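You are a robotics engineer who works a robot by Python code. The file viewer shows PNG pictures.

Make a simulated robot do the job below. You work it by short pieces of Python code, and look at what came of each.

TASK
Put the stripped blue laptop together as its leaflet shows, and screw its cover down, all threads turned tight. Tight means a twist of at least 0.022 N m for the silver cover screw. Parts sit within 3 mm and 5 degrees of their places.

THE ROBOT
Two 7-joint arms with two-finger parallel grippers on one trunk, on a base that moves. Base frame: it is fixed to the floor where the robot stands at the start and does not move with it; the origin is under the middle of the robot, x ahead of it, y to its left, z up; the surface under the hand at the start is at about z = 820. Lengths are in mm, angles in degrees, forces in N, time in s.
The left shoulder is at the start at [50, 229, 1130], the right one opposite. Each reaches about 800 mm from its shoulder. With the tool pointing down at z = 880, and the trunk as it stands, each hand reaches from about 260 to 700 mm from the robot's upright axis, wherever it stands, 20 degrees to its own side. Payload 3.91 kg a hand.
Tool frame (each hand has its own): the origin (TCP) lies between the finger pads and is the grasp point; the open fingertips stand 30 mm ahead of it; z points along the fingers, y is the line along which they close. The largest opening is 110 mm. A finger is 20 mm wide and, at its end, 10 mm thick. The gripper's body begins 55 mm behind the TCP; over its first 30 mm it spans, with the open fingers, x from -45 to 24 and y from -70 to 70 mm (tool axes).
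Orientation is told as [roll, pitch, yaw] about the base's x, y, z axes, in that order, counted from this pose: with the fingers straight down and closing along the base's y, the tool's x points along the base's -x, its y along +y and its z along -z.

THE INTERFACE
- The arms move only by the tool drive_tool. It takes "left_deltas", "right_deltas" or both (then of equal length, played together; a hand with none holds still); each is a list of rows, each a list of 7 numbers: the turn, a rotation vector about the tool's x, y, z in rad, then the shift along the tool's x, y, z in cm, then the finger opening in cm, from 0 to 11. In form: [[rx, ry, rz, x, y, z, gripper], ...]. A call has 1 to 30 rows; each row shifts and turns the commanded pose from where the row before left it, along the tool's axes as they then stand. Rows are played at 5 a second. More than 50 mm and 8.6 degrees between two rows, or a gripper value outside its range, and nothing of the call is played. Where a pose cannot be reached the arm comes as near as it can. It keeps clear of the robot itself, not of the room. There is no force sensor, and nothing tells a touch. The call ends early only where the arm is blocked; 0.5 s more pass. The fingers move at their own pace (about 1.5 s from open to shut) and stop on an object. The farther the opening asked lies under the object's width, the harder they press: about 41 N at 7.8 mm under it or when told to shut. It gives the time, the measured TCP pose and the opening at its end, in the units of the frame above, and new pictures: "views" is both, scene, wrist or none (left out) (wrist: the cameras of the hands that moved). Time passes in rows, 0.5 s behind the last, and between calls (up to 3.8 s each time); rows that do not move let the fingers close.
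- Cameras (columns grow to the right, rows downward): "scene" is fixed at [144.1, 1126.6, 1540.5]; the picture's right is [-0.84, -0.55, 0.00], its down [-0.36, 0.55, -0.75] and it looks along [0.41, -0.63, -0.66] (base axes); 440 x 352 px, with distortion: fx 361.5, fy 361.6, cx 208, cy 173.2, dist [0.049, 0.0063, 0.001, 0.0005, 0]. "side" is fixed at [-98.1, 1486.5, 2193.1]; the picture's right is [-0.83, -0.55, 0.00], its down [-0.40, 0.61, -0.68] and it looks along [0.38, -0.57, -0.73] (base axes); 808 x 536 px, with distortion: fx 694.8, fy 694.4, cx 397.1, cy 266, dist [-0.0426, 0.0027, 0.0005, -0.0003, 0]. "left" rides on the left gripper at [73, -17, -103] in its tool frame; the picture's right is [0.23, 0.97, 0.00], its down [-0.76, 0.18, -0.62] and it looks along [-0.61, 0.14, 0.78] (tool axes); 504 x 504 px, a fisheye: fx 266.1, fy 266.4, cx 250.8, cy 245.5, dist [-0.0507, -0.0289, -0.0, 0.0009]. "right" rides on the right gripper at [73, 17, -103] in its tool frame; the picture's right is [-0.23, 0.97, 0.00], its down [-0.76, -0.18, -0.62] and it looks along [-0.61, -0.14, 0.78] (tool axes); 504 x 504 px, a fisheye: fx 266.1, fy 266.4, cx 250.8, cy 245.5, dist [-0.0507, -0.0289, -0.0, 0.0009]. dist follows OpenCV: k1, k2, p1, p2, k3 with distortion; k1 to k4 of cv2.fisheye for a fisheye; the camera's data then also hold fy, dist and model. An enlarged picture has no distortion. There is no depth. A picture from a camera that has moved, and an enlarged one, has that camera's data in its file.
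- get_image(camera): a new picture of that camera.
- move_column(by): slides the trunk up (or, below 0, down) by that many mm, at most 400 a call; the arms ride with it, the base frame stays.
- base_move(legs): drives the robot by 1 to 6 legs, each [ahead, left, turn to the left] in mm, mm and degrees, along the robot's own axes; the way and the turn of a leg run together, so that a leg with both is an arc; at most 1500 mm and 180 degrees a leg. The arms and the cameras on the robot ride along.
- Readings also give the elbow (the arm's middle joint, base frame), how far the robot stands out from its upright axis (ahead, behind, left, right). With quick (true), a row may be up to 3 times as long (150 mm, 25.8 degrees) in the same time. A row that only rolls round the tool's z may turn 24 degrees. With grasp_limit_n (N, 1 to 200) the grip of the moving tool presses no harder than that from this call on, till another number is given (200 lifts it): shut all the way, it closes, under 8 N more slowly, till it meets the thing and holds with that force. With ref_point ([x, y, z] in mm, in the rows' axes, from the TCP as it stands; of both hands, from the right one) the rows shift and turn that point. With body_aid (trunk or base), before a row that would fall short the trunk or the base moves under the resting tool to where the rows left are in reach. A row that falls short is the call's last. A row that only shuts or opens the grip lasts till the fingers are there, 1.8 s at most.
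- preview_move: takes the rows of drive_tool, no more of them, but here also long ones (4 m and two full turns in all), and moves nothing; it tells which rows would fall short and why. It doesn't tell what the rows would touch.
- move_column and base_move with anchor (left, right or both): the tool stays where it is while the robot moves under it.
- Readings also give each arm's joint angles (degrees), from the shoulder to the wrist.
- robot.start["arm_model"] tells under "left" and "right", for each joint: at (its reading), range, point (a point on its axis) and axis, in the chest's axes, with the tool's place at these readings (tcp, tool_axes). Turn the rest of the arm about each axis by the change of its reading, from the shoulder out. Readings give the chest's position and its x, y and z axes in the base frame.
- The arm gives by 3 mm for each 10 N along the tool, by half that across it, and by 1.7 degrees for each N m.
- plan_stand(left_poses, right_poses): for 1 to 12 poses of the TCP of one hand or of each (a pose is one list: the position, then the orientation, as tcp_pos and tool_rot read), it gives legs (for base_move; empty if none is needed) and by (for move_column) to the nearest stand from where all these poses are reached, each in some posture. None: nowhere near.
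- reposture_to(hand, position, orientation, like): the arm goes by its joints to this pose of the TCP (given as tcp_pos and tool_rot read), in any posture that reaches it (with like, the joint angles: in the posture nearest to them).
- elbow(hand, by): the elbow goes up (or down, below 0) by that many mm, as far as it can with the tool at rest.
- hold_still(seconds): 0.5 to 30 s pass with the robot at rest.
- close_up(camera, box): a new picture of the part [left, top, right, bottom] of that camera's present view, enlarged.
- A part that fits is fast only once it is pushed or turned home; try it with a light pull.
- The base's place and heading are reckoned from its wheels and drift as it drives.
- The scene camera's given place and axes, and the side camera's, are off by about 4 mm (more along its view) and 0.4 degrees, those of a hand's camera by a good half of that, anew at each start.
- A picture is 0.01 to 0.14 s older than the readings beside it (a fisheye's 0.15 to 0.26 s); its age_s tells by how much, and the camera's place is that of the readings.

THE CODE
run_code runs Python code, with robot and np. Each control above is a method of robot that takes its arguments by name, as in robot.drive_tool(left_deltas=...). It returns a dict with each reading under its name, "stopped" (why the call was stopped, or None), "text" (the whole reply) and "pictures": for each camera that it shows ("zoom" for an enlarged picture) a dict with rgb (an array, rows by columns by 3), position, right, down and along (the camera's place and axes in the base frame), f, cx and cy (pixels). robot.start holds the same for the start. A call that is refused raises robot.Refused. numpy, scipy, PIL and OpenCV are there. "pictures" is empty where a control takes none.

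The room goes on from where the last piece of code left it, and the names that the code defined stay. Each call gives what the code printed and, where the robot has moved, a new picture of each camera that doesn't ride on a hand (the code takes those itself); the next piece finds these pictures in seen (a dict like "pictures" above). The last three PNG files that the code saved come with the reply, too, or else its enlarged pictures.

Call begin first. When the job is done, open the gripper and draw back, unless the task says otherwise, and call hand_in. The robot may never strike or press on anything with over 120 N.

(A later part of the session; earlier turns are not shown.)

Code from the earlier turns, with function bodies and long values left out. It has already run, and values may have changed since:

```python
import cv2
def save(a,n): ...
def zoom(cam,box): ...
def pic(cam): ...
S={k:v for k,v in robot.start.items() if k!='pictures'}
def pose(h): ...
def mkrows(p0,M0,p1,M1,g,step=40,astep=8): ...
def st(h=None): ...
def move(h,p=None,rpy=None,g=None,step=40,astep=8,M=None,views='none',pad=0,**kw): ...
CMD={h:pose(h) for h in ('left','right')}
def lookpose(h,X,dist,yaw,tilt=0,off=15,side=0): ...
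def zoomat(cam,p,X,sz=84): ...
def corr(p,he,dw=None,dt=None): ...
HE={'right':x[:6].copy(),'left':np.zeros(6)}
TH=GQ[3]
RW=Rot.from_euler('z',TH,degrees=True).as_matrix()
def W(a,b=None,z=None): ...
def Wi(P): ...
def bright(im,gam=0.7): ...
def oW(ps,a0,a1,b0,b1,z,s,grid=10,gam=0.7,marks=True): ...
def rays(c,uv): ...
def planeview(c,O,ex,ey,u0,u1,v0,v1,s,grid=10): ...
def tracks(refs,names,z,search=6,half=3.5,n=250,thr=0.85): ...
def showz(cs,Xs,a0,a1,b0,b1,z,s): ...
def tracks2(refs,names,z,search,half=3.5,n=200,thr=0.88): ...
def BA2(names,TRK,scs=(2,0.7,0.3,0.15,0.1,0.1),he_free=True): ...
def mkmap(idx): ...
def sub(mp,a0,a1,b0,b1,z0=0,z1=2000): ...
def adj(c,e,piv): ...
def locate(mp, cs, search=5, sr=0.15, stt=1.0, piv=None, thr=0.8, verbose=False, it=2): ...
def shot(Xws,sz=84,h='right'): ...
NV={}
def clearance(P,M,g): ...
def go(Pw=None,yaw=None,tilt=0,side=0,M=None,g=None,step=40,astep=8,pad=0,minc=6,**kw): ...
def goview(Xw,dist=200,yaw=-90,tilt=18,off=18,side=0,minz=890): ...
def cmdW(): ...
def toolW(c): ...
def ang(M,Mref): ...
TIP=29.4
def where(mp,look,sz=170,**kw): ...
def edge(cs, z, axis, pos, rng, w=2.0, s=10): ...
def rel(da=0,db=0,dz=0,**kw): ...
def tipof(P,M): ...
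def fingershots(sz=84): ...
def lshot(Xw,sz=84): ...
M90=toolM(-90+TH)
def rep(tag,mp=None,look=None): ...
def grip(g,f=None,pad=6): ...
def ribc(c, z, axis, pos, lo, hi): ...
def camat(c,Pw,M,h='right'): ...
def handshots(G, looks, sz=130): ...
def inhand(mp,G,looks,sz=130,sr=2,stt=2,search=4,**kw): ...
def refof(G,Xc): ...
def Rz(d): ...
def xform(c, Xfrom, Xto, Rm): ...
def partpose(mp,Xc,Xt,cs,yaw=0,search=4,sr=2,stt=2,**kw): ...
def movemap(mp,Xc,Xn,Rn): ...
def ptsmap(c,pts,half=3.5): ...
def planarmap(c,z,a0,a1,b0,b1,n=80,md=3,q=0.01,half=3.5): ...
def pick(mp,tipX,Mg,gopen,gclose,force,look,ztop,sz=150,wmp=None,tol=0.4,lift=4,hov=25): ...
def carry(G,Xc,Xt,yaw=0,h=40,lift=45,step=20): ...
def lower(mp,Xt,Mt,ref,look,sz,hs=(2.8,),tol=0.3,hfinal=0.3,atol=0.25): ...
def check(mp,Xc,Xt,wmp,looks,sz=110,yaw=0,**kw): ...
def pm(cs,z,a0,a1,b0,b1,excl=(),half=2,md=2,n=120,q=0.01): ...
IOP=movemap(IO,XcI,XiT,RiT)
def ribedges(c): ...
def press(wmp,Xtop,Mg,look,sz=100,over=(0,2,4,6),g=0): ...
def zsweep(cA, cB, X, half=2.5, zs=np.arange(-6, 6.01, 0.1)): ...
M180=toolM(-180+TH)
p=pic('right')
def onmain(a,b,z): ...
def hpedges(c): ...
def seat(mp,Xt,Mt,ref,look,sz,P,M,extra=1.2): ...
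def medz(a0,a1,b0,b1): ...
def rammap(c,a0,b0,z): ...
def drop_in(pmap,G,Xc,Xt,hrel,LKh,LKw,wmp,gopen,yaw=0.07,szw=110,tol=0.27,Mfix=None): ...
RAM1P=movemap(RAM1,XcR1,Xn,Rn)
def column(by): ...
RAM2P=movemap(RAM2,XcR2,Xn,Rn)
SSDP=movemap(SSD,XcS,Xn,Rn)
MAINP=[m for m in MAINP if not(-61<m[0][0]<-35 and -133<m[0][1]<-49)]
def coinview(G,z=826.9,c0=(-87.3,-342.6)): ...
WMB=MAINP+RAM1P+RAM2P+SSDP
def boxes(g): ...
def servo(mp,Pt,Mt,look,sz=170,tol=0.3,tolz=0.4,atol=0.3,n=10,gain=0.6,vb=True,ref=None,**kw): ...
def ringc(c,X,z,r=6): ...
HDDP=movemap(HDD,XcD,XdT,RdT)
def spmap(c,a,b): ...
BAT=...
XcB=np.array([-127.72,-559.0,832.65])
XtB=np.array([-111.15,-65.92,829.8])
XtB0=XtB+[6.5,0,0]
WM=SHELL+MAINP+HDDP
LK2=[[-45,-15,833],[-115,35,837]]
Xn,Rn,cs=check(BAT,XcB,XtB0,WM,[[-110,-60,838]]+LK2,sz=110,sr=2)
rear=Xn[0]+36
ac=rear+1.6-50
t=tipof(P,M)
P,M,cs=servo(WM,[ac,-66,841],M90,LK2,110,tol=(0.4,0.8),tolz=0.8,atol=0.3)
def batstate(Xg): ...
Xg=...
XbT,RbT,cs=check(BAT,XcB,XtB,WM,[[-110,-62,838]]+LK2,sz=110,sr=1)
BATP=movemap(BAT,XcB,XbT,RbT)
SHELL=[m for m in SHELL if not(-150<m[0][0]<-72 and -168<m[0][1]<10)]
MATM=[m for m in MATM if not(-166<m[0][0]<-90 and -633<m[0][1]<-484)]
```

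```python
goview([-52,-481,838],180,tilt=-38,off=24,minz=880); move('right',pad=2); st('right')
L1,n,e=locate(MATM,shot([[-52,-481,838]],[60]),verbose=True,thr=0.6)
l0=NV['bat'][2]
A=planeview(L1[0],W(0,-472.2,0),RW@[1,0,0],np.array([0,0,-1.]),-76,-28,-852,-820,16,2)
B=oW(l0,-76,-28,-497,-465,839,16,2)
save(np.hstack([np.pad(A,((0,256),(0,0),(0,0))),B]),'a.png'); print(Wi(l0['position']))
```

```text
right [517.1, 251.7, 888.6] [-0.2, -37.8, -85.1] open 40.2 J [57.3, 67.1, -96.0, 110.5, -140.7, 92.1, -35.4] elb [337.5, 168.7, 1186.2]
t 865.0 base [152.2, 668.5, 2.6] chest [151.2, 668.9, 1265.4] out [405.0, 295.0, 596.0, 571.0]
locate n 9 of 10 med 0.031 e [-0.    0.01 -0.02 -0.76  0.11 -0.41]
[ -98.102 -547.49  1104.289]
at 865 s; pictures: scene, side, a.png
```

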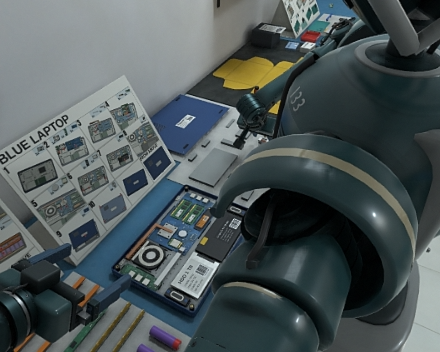

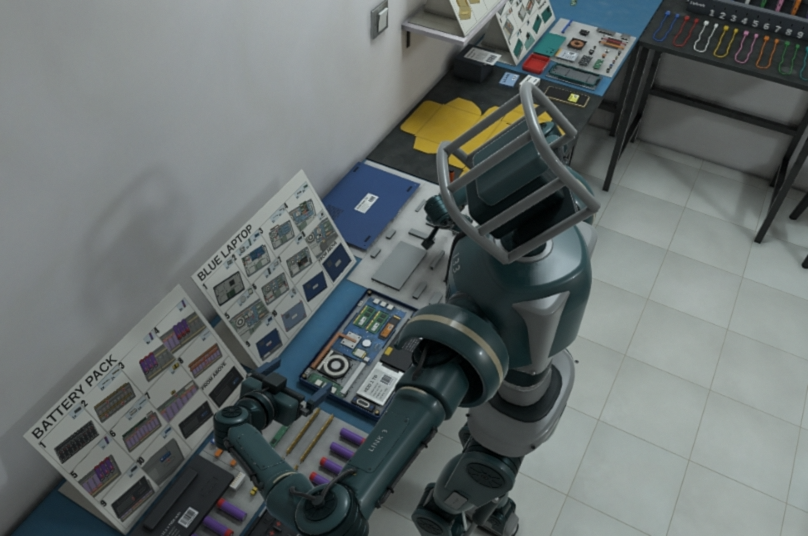

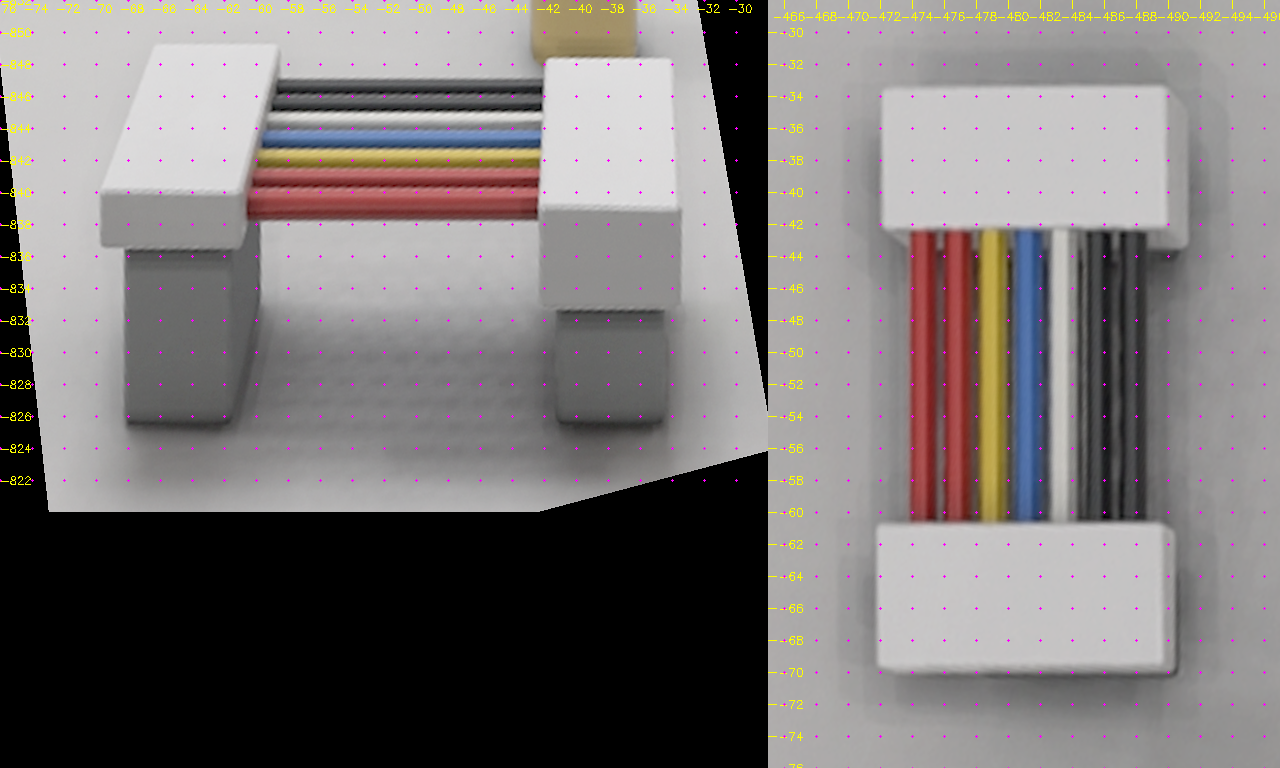

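```python
LEAD=ptsmap(l0,[[-42.4,-474,838.9],[-42.4,-477,838.9],[-42.4,-480,838.9],[-42.4,-483,838.9],[-42.4,-486,838.9],[-42.4,-488.5,838.9],[-33.4,-472.1,839.1],[-60.8,-474,839.3],[-60.8,-478,839.3],[-60.8,-482,839.3],[-60.8,-486,839.3],[-69.8,-472.1,840.2]],2)+MATM
go([-50,-400,930],-120,step=25); go([-45,-481,910],-180,g=28,step=25,pad=4)
LKl=[-48,-481,839]
P,M,cs,k=where(LEAD,LKl,84,thr=0.6,verbose=True); print(tipof(P,M),Wi(pose('right')[0])-[0,0,TIP])
go(cmdW()+np.array([-45,-481,846])-tipof(P,M),step=8,pad=4)
P,M,cs,k=where(LEAD,LKl,84,thr=0.6,verbose=True); print(tipof(P,M),Wi(pose('right')[0])-[0,0,TIP])
save(np.hstack([bright(cs[0]['rgb']),oW(cs,-72,-28,-500,-462,839.1,11.45,2)[:504]]),'a.png')
```

```text
locate n 14 of 24 med 0.167 e [-0.01 -0.   -0.01  0.63 -0.34  0.67]
[ -45.244 -482.429  883.36 ] [ -44.961 -482.881  884.1  ]
locate n 14 of 22 med 0.175 e [-0.03  0.02 -0.02  0.4  -0.78  0.55]
[ -43.963 -481.313  846.618] [ -43.735 -481.164  846.2  ]
at 871 s; pictures: scene, side, a.png
```

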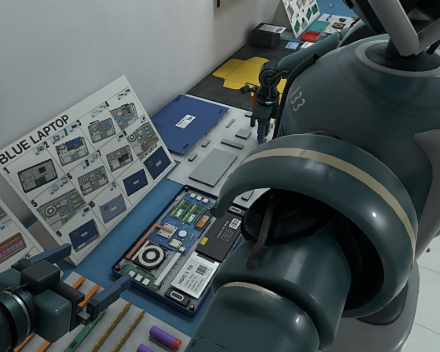

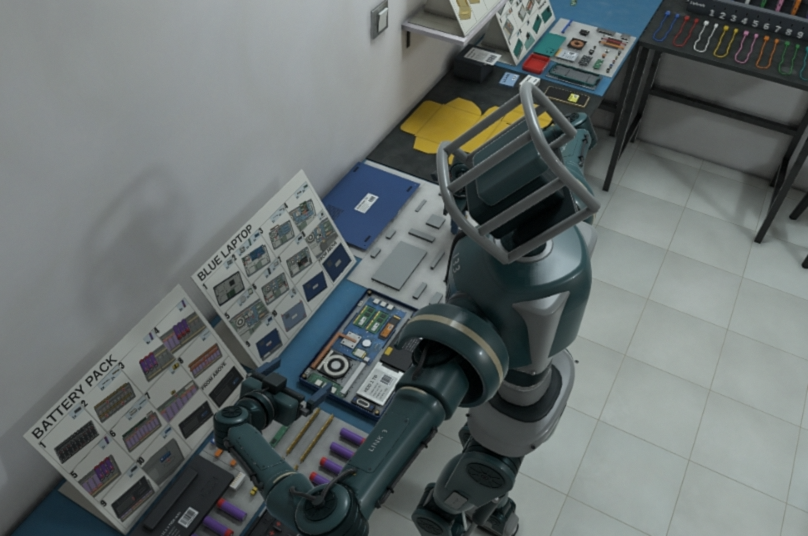

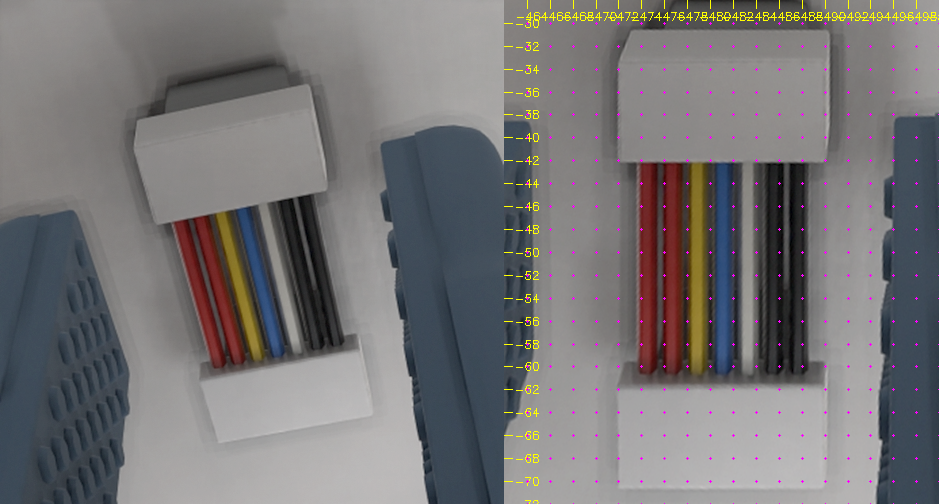

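```python
LD2=ptsmap(cs[0],[[-42.3,-474,839.1],[-42.3,-477,839.1],[-42.3,-480,839.1],[-42.3,-483,839.1],[-42.3,-486,839.1],[-42.3,-488.5,839.1],[-42.3,-472.1,839.1],[-60.8,-474,839.3],[-60.8,-478,839.3],[-60.8,-482,839.3],[-60.8,-486,839.3],[-69.8,-472.1,840.2],[-33.4,-473,832.9],[-33.4,-489.5,832.9]],2)
rel(da=-1,dz=-9,step=3,pad=3)
P,M,cs=servo(LD2,[-45,-481.1,835.8],M180,LKl,84,tol=0.6,tolz=0.5,atol=0.4,thr=0.6)
print(grip(12,12,pad=10)); G=(P,M); rel(dz=5,step=1,pad=3)
G,cs=inhand(LD2,G,LKl,84,sr=0.5,stt=0.6,thr=0.6)
A=oW(cs,-72,-28,-500,-462,839.1,11.45,2)[:504]
rel(dz=45,step=8); go([-50,-300,1000],step=25); go([-45,100,1030],step=25,pad=4)
pl=pic('left'); tp,tM=pose('right')
z1=zoomat('left',pl,tp+tM@[0,0,28],84)
B=planeview(z1,tp+tM[:,1]*-9,tM[:,0],tM[:,2],-38,18,12,44,15.75,2)
save(np.hstack([A,B[:504]]),'a.png'); print(Wi(z1['position']),Wi(tp),S['right_opening'])
```

```text
servo 1 steps -> d [-0.24  0.23 -0.31] da [-0.17  0.19 -0.05] n 14 
17.3
in hand: tip [ -44.8  -481.14  836.16] ang [0.02 0.16 0.05] n 11 open 17.3
[ -64.551  394.577 1048.2  ] [ -49.677   97.749 1035.1  ] 17.3
at 886 s; pictures: scene, side, a.png
```

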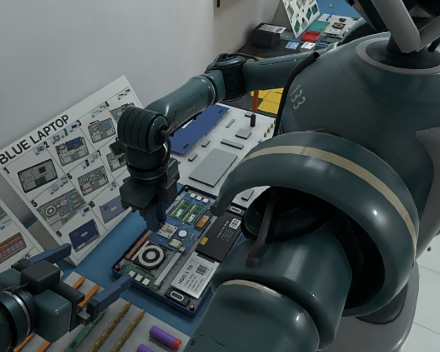

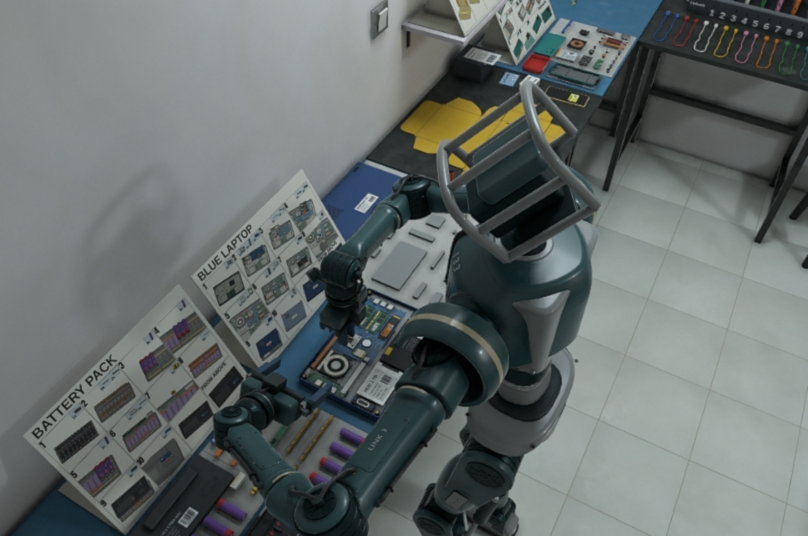

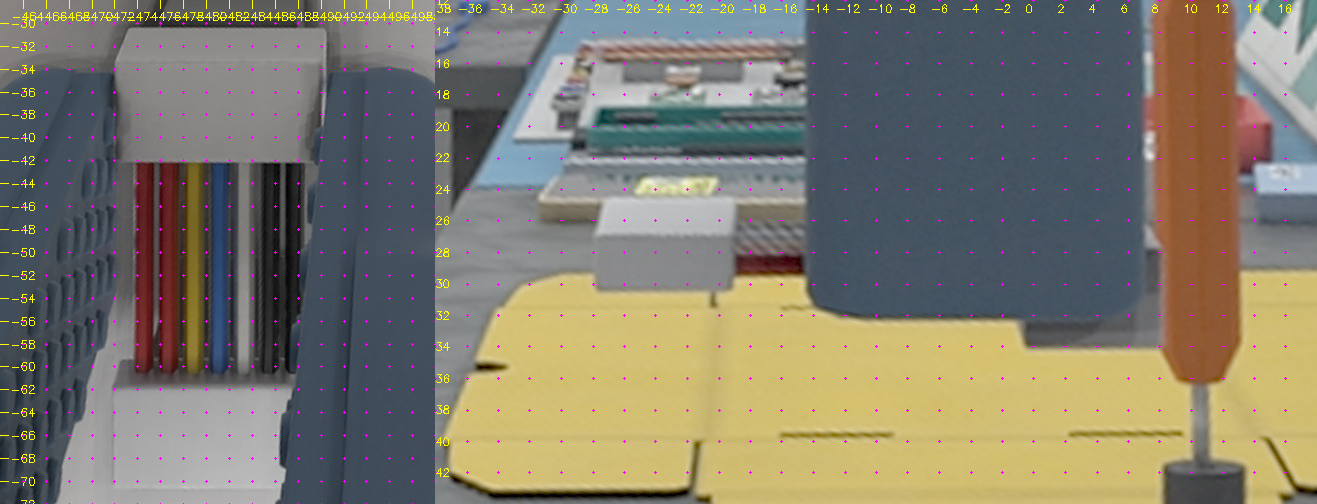

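```python
XcL=np.array([-37.65,-481.1,832.7]); XtL=onmain(-10.95,-257.95,834.2); print(XtL)
go([-60,-26,930],step=25)
ref,Mt=carry(G,XcL,XtL,yaw=0.07,lift=0,h=22)
LK2=[[-30,-70,834],[-20,10,834]]
P,M,cs=lower(WMB,XtL,Mt,ref,LK2,110,hs=(2.8,),tol=0.3,hfinal=None,atol=0.4)
o=P+RW.T@M@ref-XtL
if np.abs(o[:2]).max()>0.33: P,M,cs=servo(WMB,XtL+[0,0,2.8],Mt,LK2,110,tol=0.3,tolz=0.5,ref=ref,atol=0.4,n=20,gain=0.4)
c=[camat(q,P,M) for q in shot([[-56,-26,836]],84)]
A=oW(c,-72,-38,-44,-8,835,14.83,2)[:504]
P,M,cs=seat(WMB,XtL,Mt,ref,LK2,110,P,M,extra=1.2)
c=[camat(q,P,M) for q in shot([[-56,-26,836]],84)]
save(np.hstack([A,oW(c,-72,-38,-44,-8,835,14.83,2)[:504],lshot([-60,-26,838],84)]),'a.png')
```

```text
[-54.087 -26.08  833.011]
servo 1 steps -> d [-0.15  0.52  0.08] da [ 0.04  0.04 -0.1 ] n 101 
servo 4 steps -> d [-0.04 -0.03  0.41] da [ 0.11  0.2  -0.05] n 92 
seat [1.05 0.29 1.24] [ 1.39 -0.02  0.72] [ 1.5  -0.3   0.59] [-0.01 -0.2   0.03]
at 899 s; pictures: scene, side, a.png
```

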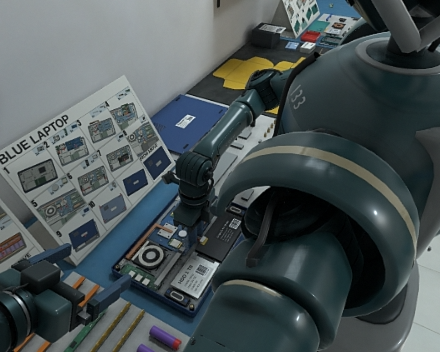

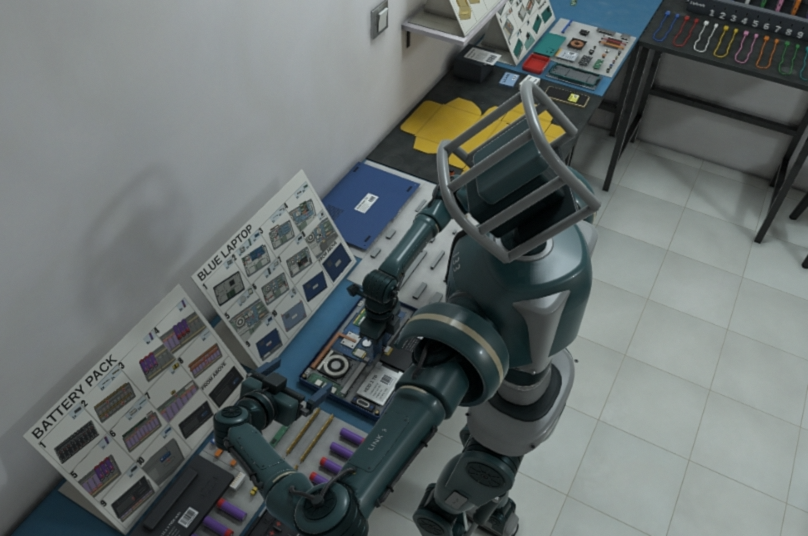

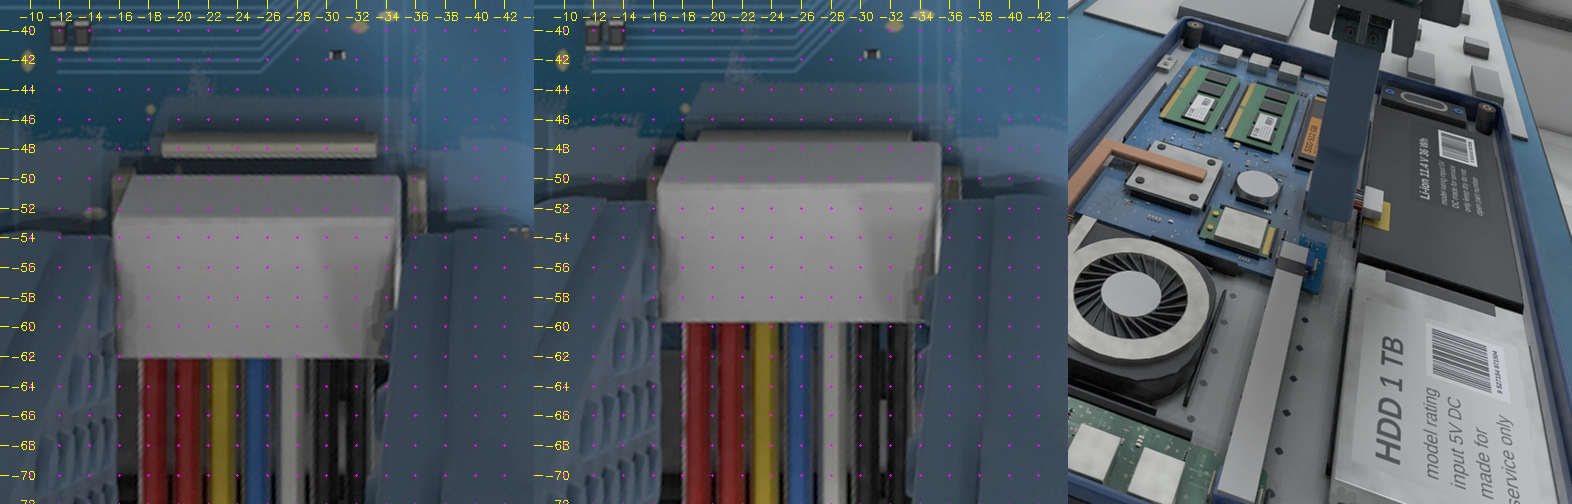

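```python
rel(da=-0.8,dz=4.5,step=2,pad=3)
G2,c2=inhand(LD2,G,LKl,84,sr=1.5,stt=0.8,thr=0.5)
A=oW(handshots(G,LKl,84),-72,-28,-500,-462,839.1,11.45,2)[:504]
P,M,cs=servo(WMB,XtL+[0,0,2.6],Mt,LK2,110,tol=0.35,tolz=0.5,ref=ref,atol=0.4,n=15,gain=0.5)
P,M,cs=servo(WMB,XtL+[0,0,1.5],Mt,LK2,110,tol=0.33,tolz=0.4,ref=ref,atol=0.5,n=15,gain=0.5)
c=[camat(q,P,M) for q in shot([[-56,-26,836]],84)]
save(np.hstack([A,oW(c,-72,-38,-44,-8,835,14.83,2)[:504],lshot([-60,-26,838],84)]),'a.png')
```

```text
in hand: tip [ -44.79 -481.11  836.22] ang [-0.57 -0.05  0.09] n 12 open 17.3
servo 3 steps -> d [0.06 0.21 0.47] da [-0.01  0.17 -0.06] n 94 
servo 8 steps -> d [-0.32  0.14 -0.17] da [ 0.09  0.12 -0.04] n 92
at 911 s; pictures: scene, side, a.png
```

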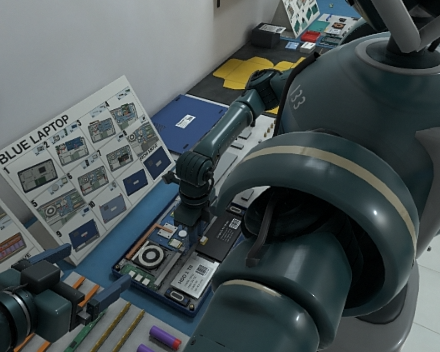

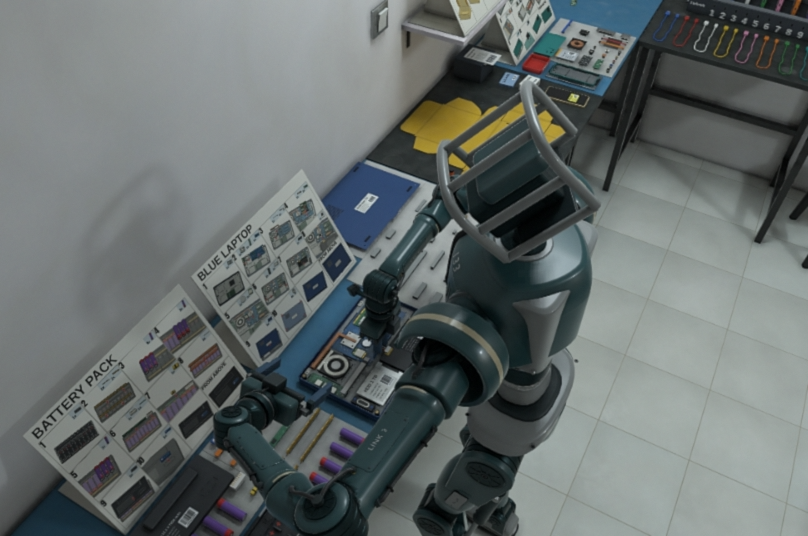

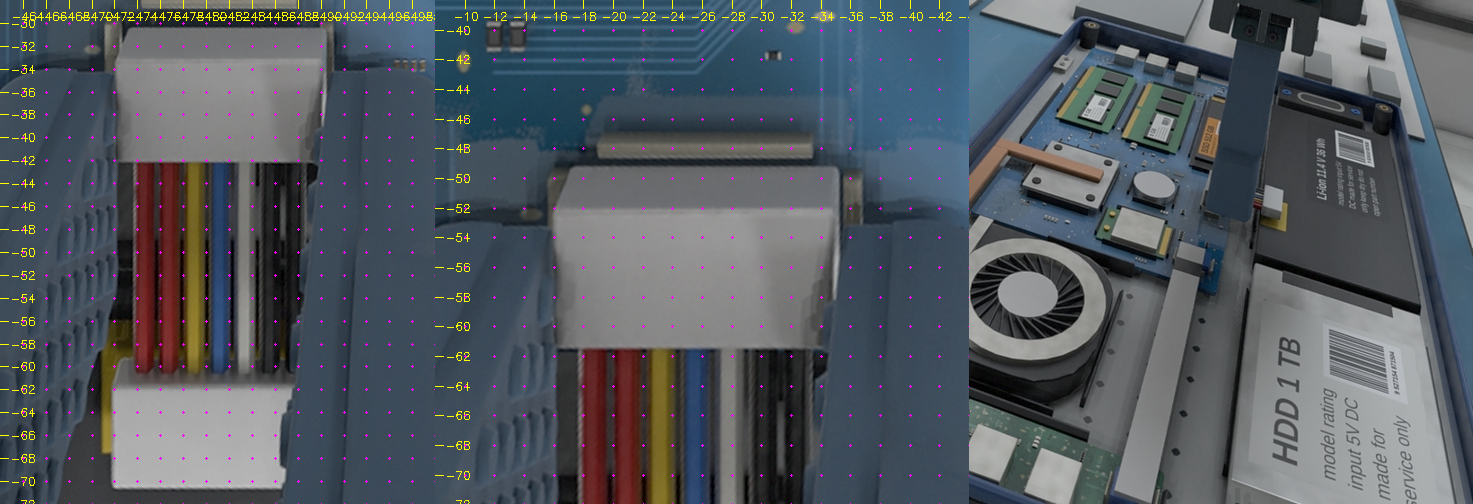

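```python
grip(23); rel(dz=40,step=6,pad=4)
cA,n,e=locate(WMB,shot([[-65,-26,837],[-30,-70,834]],[84,110]),verbose=True)
go([-60,-10,930],-135,g=60); goview([-68,-26,836],180,yaw=-90,tilt=-28,off=22,minz=885); move('right',pad=2)
cB,n,e=locate(WMB,shot([[-68,-26,836],[-30,-70,834]],[70,110]),verbose=True)
A=oW(cA[0],-92,-42,-46,-6,834,12,2)
B=planeview(cB[0],W(0,-17.1,0),RW@[1,0,0],np.array([0,0,-1.]),-95,-40,-858,-820.5,16,2)
save(np.hstack([A,B]),'a.png')
```

```text
locate n 88 of 91 med 0.016 e [-0.08  0.06  0.18  0.83 -0.16  0.72]
locate n 76 of 85 med 0.037 e [-0.18 -0.13  0.09 -0.35 -1.05 -1.47]
at 919 s; pictures: scene, side, a.png
```

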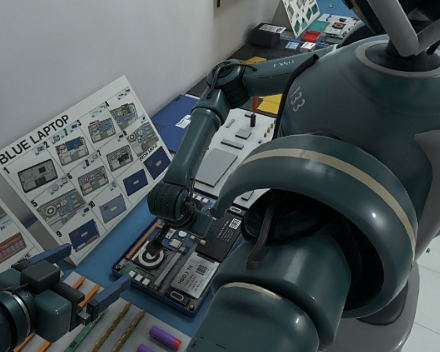

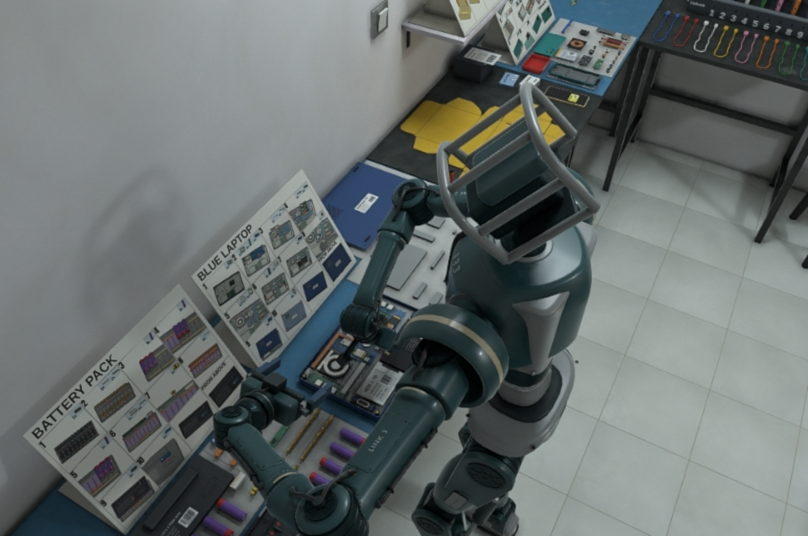

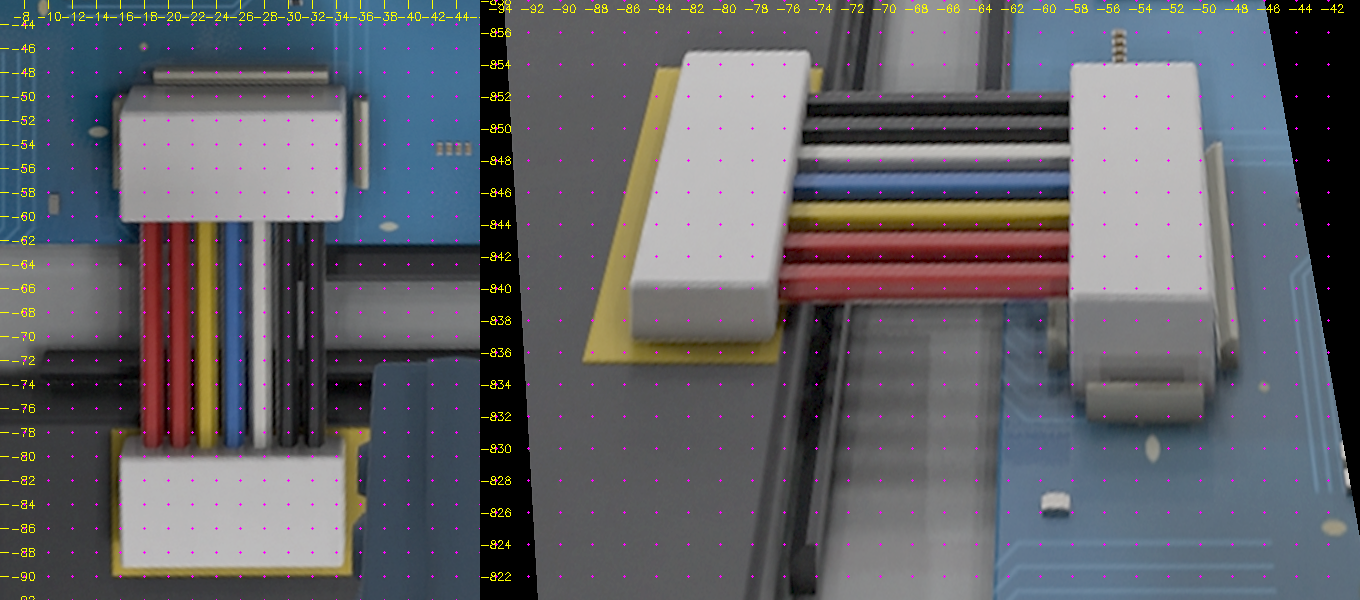

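```python
go([-40,-100,960],-90,step=30); column(-70); st()
go([20,-330,980],-70,step=30)
for yaw in(-30,-40,-50):
    P,M=lookpose('right',W(140,-430,830),230,yaw+TH,-52,20); print(yaw,Wi(P).round(),clearance(P,M,60),robot.preview_move(right_deltas=mkrows(*CMD['right'],P,M,60,45,8))['text'][:150])
```

```text
[150.7, 668.9, 1197.3] [-416.0, 87.0]
left [472.9, 968.0, 1000.3] [0.0, -64.9, -85.6] open 110.2 J [58.2, 91.0, -81.1, 110.8, 154.4, -61.1, -101.7] elb [189.5, 1209.6, 1194.4]
right [504.2, 597.3, 894.8] [0.4, -0.1, -85.2] open 60.2 J [78.5, 32.8, -100.3, 117.9, -106.9, 80.3, -4.5] elb [482.4, 302.7, 1141.5]
t 922.3 base [152.2, 668.5, 2.6] chest [150.7, 668.9, 1197.3] out [405.0, 295.0, 596.0, 442.0]
-30 [  62. -383.  895.] {'driver': np.float64(119.6458733960504), 'leaf': 999} right hand would fall short: row 9 (row 9: joint 5 at its end (1 is at the shoulder); short by 5.0 mm and 3.0 degrees; another posture of the arm reac
-40 [  71. -370.  895.] {'driver': np.float64(132.2304153138615), 'leaf': np.float64(163.34428224473666)} every row is in reach
-50 [  82. -359.  895.] {'driver': np.float64(145.384274035796), 'leaf': np.float64(133.90848555501893)} every row is in reach
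at 925 s; pictures: scene, side
```

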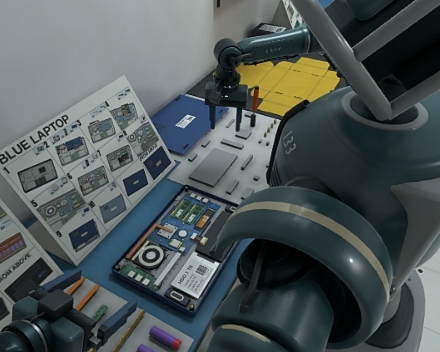

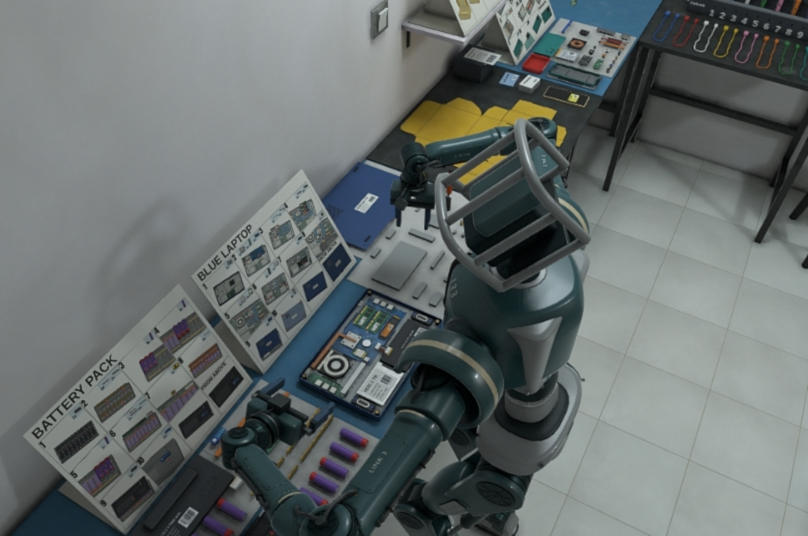

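```python
goview([140,-430,830],230,yaw=-40,tilt=-54,off=22,minz=880); move('right',pad=3); st('right')
p=pic('right'); K0=shot([[138,-452,832],[140,-320,832],[140,-580,832]],[84,120,84])
save(np.hstack([bright(p['rgb'][::-1,::-1]),bright(K0[0]['rgb'][::-1,::-1])]),'a.png'); save(np.hstack([bright(c['rgb'][::-1,::-1]) for c in K0[1:]]),'b.png')
save(planeview(K0[0],W(138,0,0),RW@[0,-1,0],np.array([0,0,-1.]),400,510,-850,-812,10,5),'c.png')
```

```text
right [630.9, 341.0, 881.7] [0.3, -53.9, -36.3] open 60.2 J [85.5, 55.0, -126.7, 115.9, -164.0, 82.6, -52.5] elb [413.0, 208.7, 1167.9]
t 927.7 base [152.2, 668.5, 2.6] chest [151.3, 667.9, 1195.2] out [513.0, 295.0, 596.0, 546.0]
at 928 s; pictures: scene, side, a.png, b.png, c.png
```

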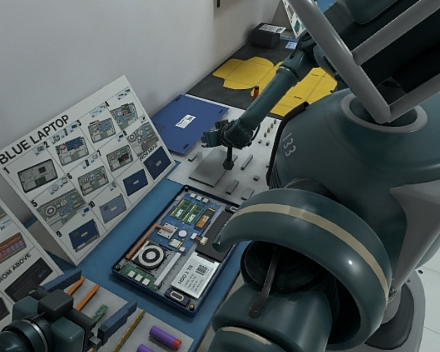

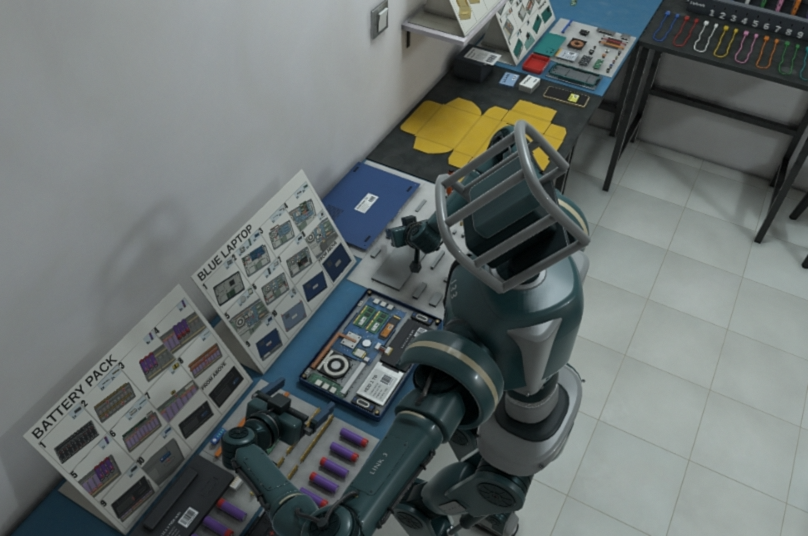

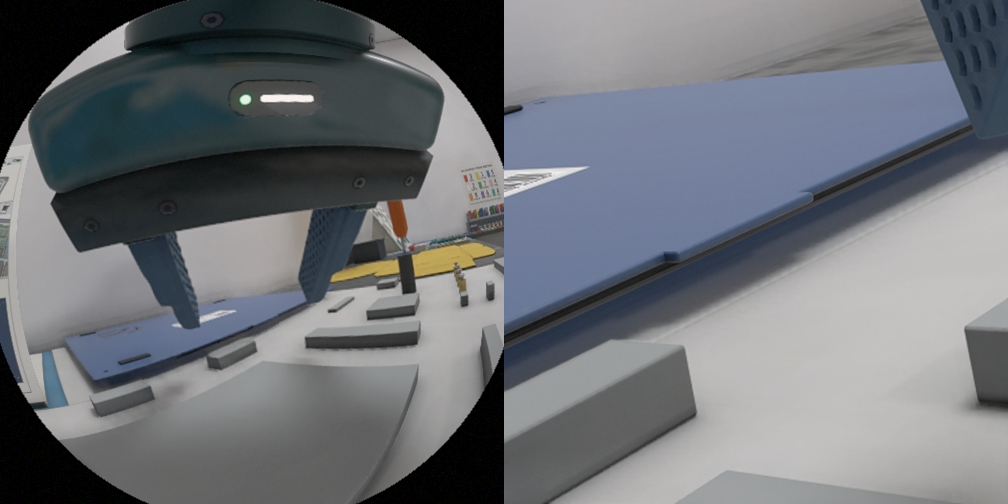

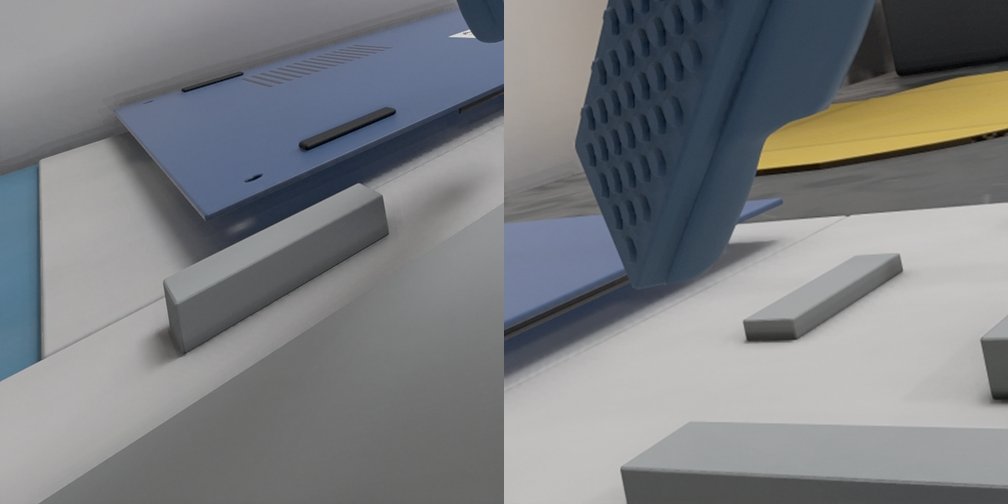

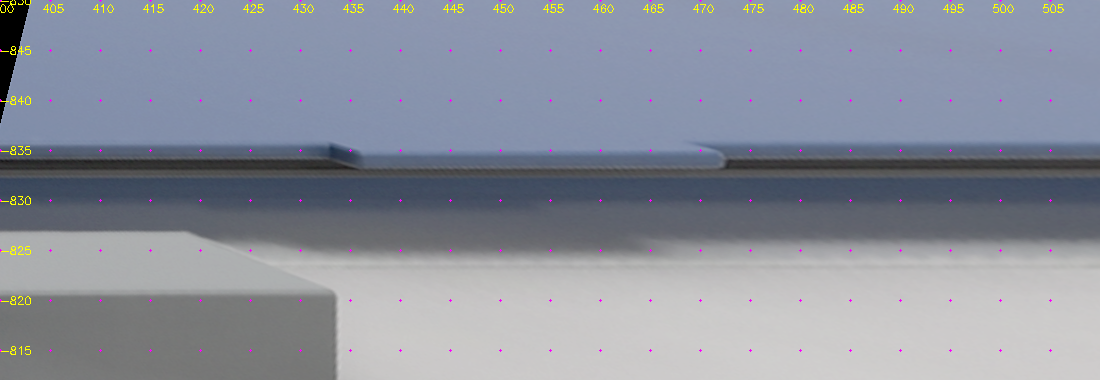

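```python
go([40,-330,990],-70,tilt=-10,step=25); go([-20,-150,980],-90,g=110,step=25)
WALL=SHELL+MAINP+IOP+HDDP+BATP+SSDP+RAM1P+RAM2P; FIN=[]
for a,b in [(-47,-95),(-47,65)]:
    goview([a,b,835],270,tilt=18,off=18); move('right',pad=2)
    cs,n,e=locate(WALL,shot([[a+da,b+db,835] for da in(-55,55) for db in(-45,45)],115),verbose=True); FIN+=cs
save(oW(FIN,-165,70,-180,155,836,4.4,None),'a.png')
PR=[list(W(249,-557,859))+[0,0,TH]]; PL=[list(W(249,-347,859))+[0,0,TH]]
print(robot.plan_stand(left_poses=PL,right_poses=PR)['text'])
```

```text
locate n 226 of 424 med 0.173 e [-0.56  0.9  -0.01  2.92  2.47 -0.19]
locate n 266 of 324 med 0.047 e [-0.12  0.01  0.05 -0.14  0.35  0.09]
legs: None
by: None
at 936 s; pictures: scene, side, a.png
```

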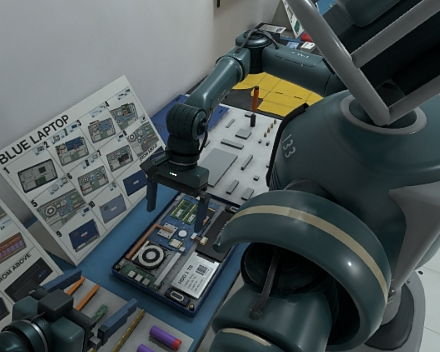

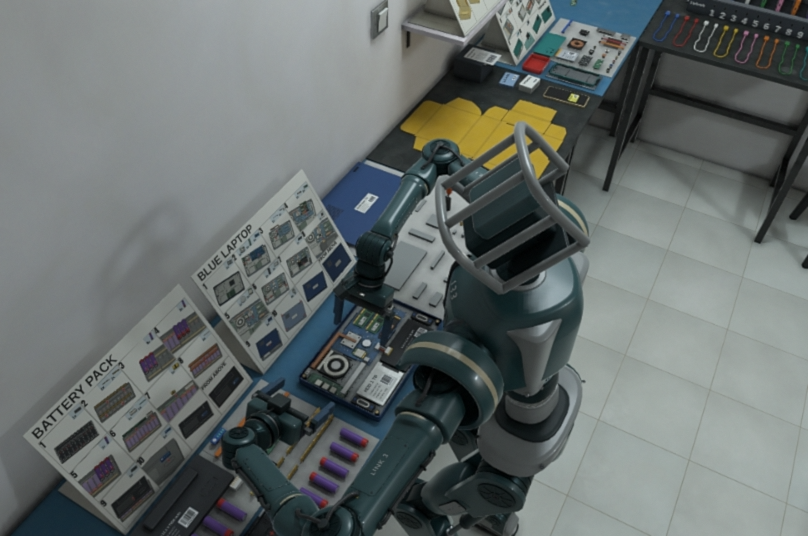

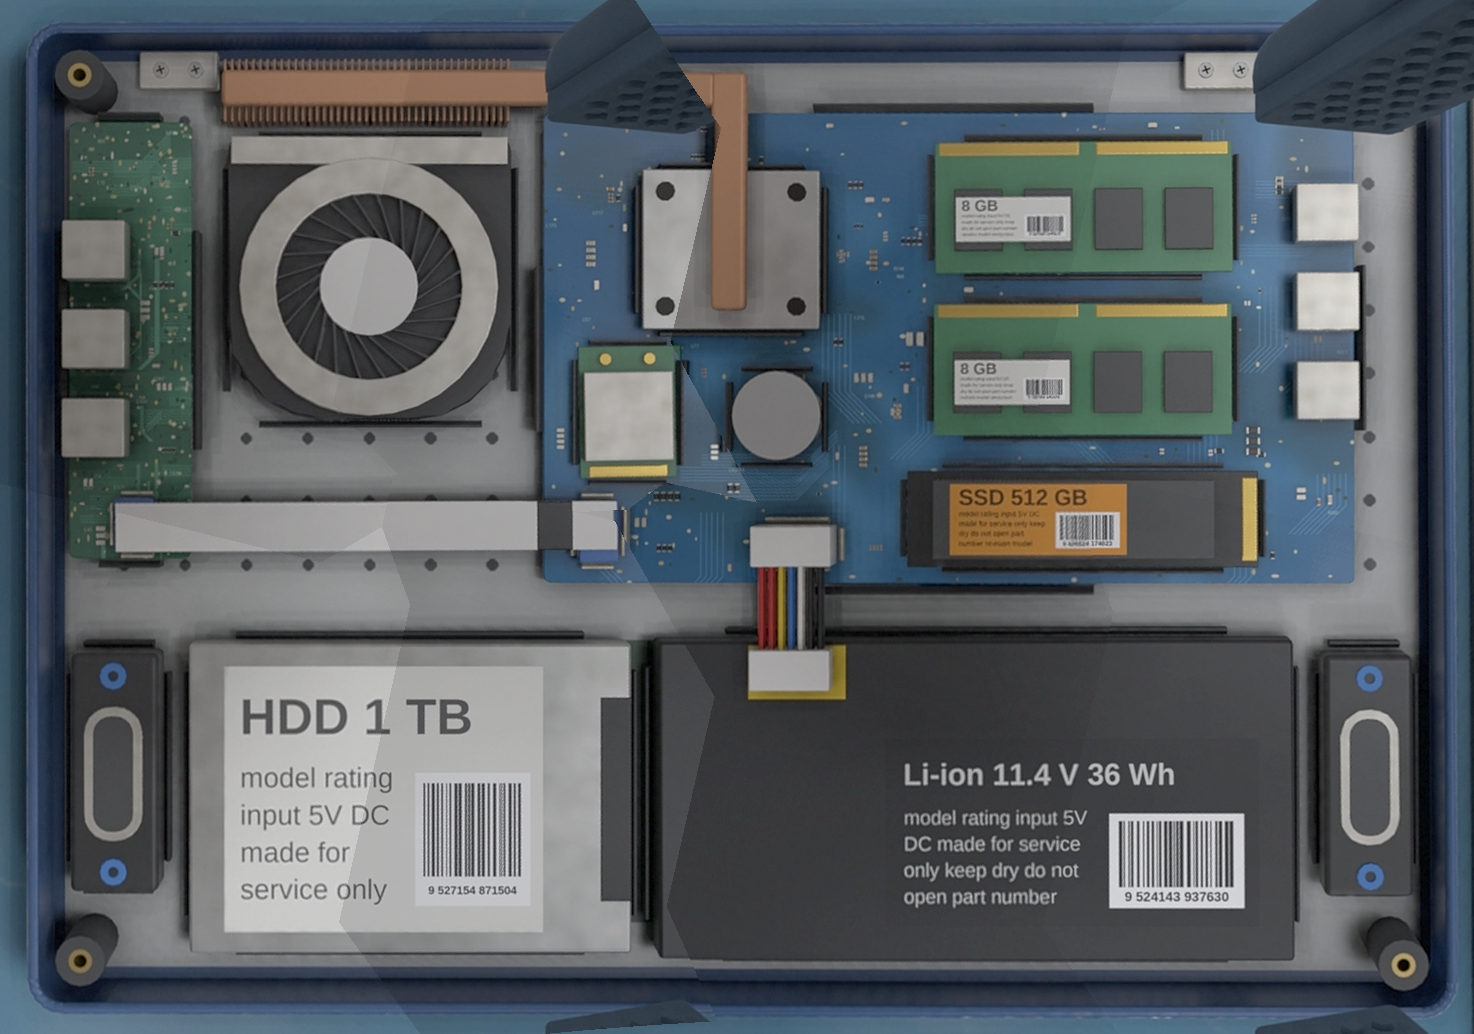

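```python
import inspect
r=robot.get_image(camera='side')
print(r['text'][:1500])
```

```text
taken
at 936 s; pictures: none, as the robot has not moved
```

```python
p=r['pictures']['side']; save(bright(p['rgb'],0.8),'side') if False else None
print(robot.start['arm_model'])
for k in S: print(k,S[k])
z=robot.close_up(camera='side',box=[300,100,560,360])
```

```text
{'left': {'at': [24.4, 123.13, -1.45, 113.05, 128.29, -99.57, 18.69], 'range': [[-66.0, 170.0], [-23.0, 147.0], [-147.0, 147.0], [2.0, 144.0], [-164.0, 164.0], [-115.0, 115.0], [-172.0, 172.0]], 'point': [[50.0, 164.6, 0.0], [50.0, 229.0, 0.0], [29.0, 306.9, 46.3], [-1.6, 488.9, 162.2], [91.1, 474.1, 190.5], [281.7, 409.8, 224.6], [281.8, 409.9, 169.6]], 'axis': [[0.0, -1.0, 0.0], [0.9107, 0.0, 0.4131], [0.2258, -0.8374, -0.4977], [0.3228, 0.5464, -0.7728], [-0.9342, 0.3152, -0.1673], [-0.3195, -0.9476, -0.0015], [-0.0015, -0.0011, 1.0]], 'slides': [False, False, False, False, False, False, False], 'tcp': [282.0, 410.0, 34.6], 'tool_axes': [[-1.0, -0.001, -0.0015], [-0.001, 1.0, 0.0011], [0.0015, 0.0011, -1.0]]}, 'right': {'at': [104.21, 1.49, -72.36, 78.3, -78.98, 110.08, -99.01], 'range': [[-66.0, 170.0], [-23.0, 147.0], [-147.0, 147.0], [2.0, 144.0], [-164.0, 164.0], [-115.0, 115.0], [-172.0, 172.0]], 'point': [[50.0, -164.6, 0.0], [50.0, -229.0, 0.0], [140.1, -231.4, 22.8], [349.4, -218.0, 82.0], [382.7, -133.3, 118.6], [412.8, 55.9, 188.6], [412.8, 55.9, 133.6]], 'axis': [[0.0, -1.0, 0.0], [0.2454, 0.0, -0.9694], [0.9691, -0.026, 0.2453], [-0.2415, -0.3029, 0.9219], [0.1472, 0.9276, 0.3433], [-0.9876, 0.1567, 0.0], [0.0, 0.0, -1.0]], 'slides': [False, False, False, False, False, False, False], 'tcp': [412.8, 55.9, -1.4], 'tool_axes': [[-1.0, 0.0001, 0.0], [0.0001, 1.0, 0.0], [0.0, 0.0, -1.0]]}}
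stopped None
text time: 0.0
left_tcp_pos: [282.3, 409.0, 1163.9]
left_tool_rot: [0.0, -0.1, 0.1]
left_opening: 110.2
left_joint angles: [24.4, 123.1, -1.5, 113.1, 128.3, -99.6, 18.7]
left_elbow: [-4.0, 487.8, 1289.3]
right_tcp_pos: [412.2, 55.7, 1128.0]
right_tool_rot: [0.0, -0.1, -0.1]
right_opening: 109.9
right_joint angles: [104.2, 1.5, -72.4, 78.3, -79.0, 110.1, -99.0]
right_elbow: [350.0, -214.5, 1211.7]
trunk travel left (down, up): [-350.0, 153.0]
robot x, y, heading: [-0.6, -2.8, 0.1]
stands out: [458.0, 295.0, 560.0, 295.0]
chest position: [0.4, -0.1, 1130.3]
chest axes: [[1.0, 0.0, 0.0], [0.0, 1.0, 0.0], [0.0, 0.0, 1.0]]
time 935.7
left_tcp_pos [473.4, 968.1, 999.7]
left_tool_rot [-0.1, -64.9, -85.6]
left_opening 110.2
left_joint angles [72.0, 91.4, -93.7, 111.2, 154.0, -61.6, -100.5]
left_elbow [184.5, 1212.6, 1188.0]
right_tcp_pos [491.6, 726.9, 982.4]
right_tool_rot [-0.3, 18.3, -86.2]
right_opening 109.6
right_joint angles [89.4, 20.1, -95.1, 114.4, -93.7, 67.1, 3.5]
right_elbow [513.5, 365.8, 1189.6]
trunk travel left (down, up) [-415.0, 88.0]
robot x, y, heading [152.2, 668.5, 2.6]
stands out [413.0, 295.0, 596.0, 371.0]
chest position [150.7, 668.6, 1193.3]
chest axes [[0.9989, 0.0464, 0.0], [-0.0464, 0.9989, 0.0], [0.0, 0.0, 1.0]]
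arm_model {'left': {'at': [24.4, 123.13, -1.45, 113.05, 128.29, -99.57, 18.69], 'range': [[-66.0, 170.0], [-23.0, 147.0], [-147.0, 147.0], [2.0, 144.0], [-164.0, 164.0], [-115.0, 115.0], [-172.0, 172.0]], 'point': [[50.0, 164.6, 0.0], [50.0, 229.0, 0.0], [29.0, 306.9, 46.3], [-1.6, 488.9, 162.2], [91.1, 474.1, 190.5], [281.7, 409.8, 224.6], [281.8, 409.9, 169.6]], 'axis': [[0.0, -1.0, 0.0], [0.9107, 0.0, 0.4131], [0.2258, -0.8374, -0.4977], [0.3228, 0.5464, -0.7728], [-0.9342, 0.3152, -0.1673], [-0.3195, -0.9476, -0.0015], [-0.0015, -0.0011, 1.0]], 'slides': [False, False, False, False, False, False, False], 'tcp': [282.0, 410.0, 34.6], 'tool_axes': [[-1.0, -0.001, -0.0015], [-0.001, 1.0, 0.0011], [0.0015, 0.0011, -1.0]]}, 'right': {'at': [104.21, 1.49, -72.36, 78.3, -78.98, 110.08, -99.01], 'range': [[-66.0, 170.0], [-23.0, 147.0], [-147.0, 147.0], [2.0, 144.0], [-164.0, 164.0], [-115.0, 115.0], [-172.0, 172.0]], 'point': [[50.0, -164.6, 0.0], [50.0, -229.0, 0.0], [140.1, -231.4, 22.8], [349.4, -218.0, 82.0], [382.7, -133.3, 118.6], [412.8, 55.9, 188.6], [412.8, 55.9, 133.6]], 'axis': [[0.0, -1.0, 0.0], [0.2454, 0.0, -0.9694], [0.9691, -0.026, 0.2453], [-0.2415, -0.3029, 0.9219], [0.1472, 0.9276, 0.3433], [-0.9876, 0.1567, 0.0], [0.0, 0.0, -1.0]], 'slides': [False, False, False, False, False, False, False], 'tcp': [412.8, 55.9, -1.4], 'tool_axes': [[-1.0, 0.0001, 0.0], [0.0001, 1.0, 0.0], [0.0, 0.0, -1.0]]}}
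right joints allow a turn about the tool's z of [170.0, -170.0]
left joints allow a turn about the tool's z of [70.0, -270.0]
at 936 s; pictures: 2831_zoom.png
```

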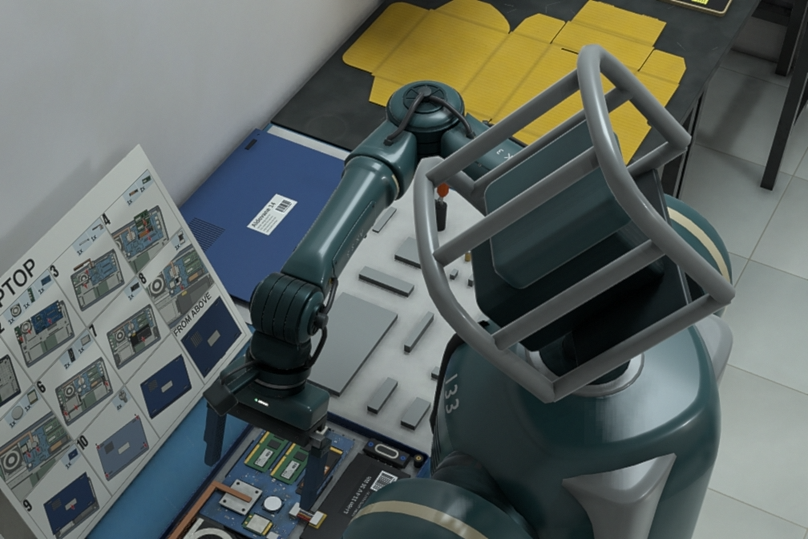

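```python
ps=pic('side'); pc=pic('scene')
save(bright(ps['rgb'],0.8),'a_side.png')
save(cv2.resize(bright(pc['rgb'],0.8),None,fx=2,fy=2),'b_scene.png')
z=zoom('side',[295,245,400,365]); save(bright(z['rgb'],0.8),'c_leaf.png')
```

```text
at 936 s; pictures: a_side.png, b_scene.png, c_leaf.png
```

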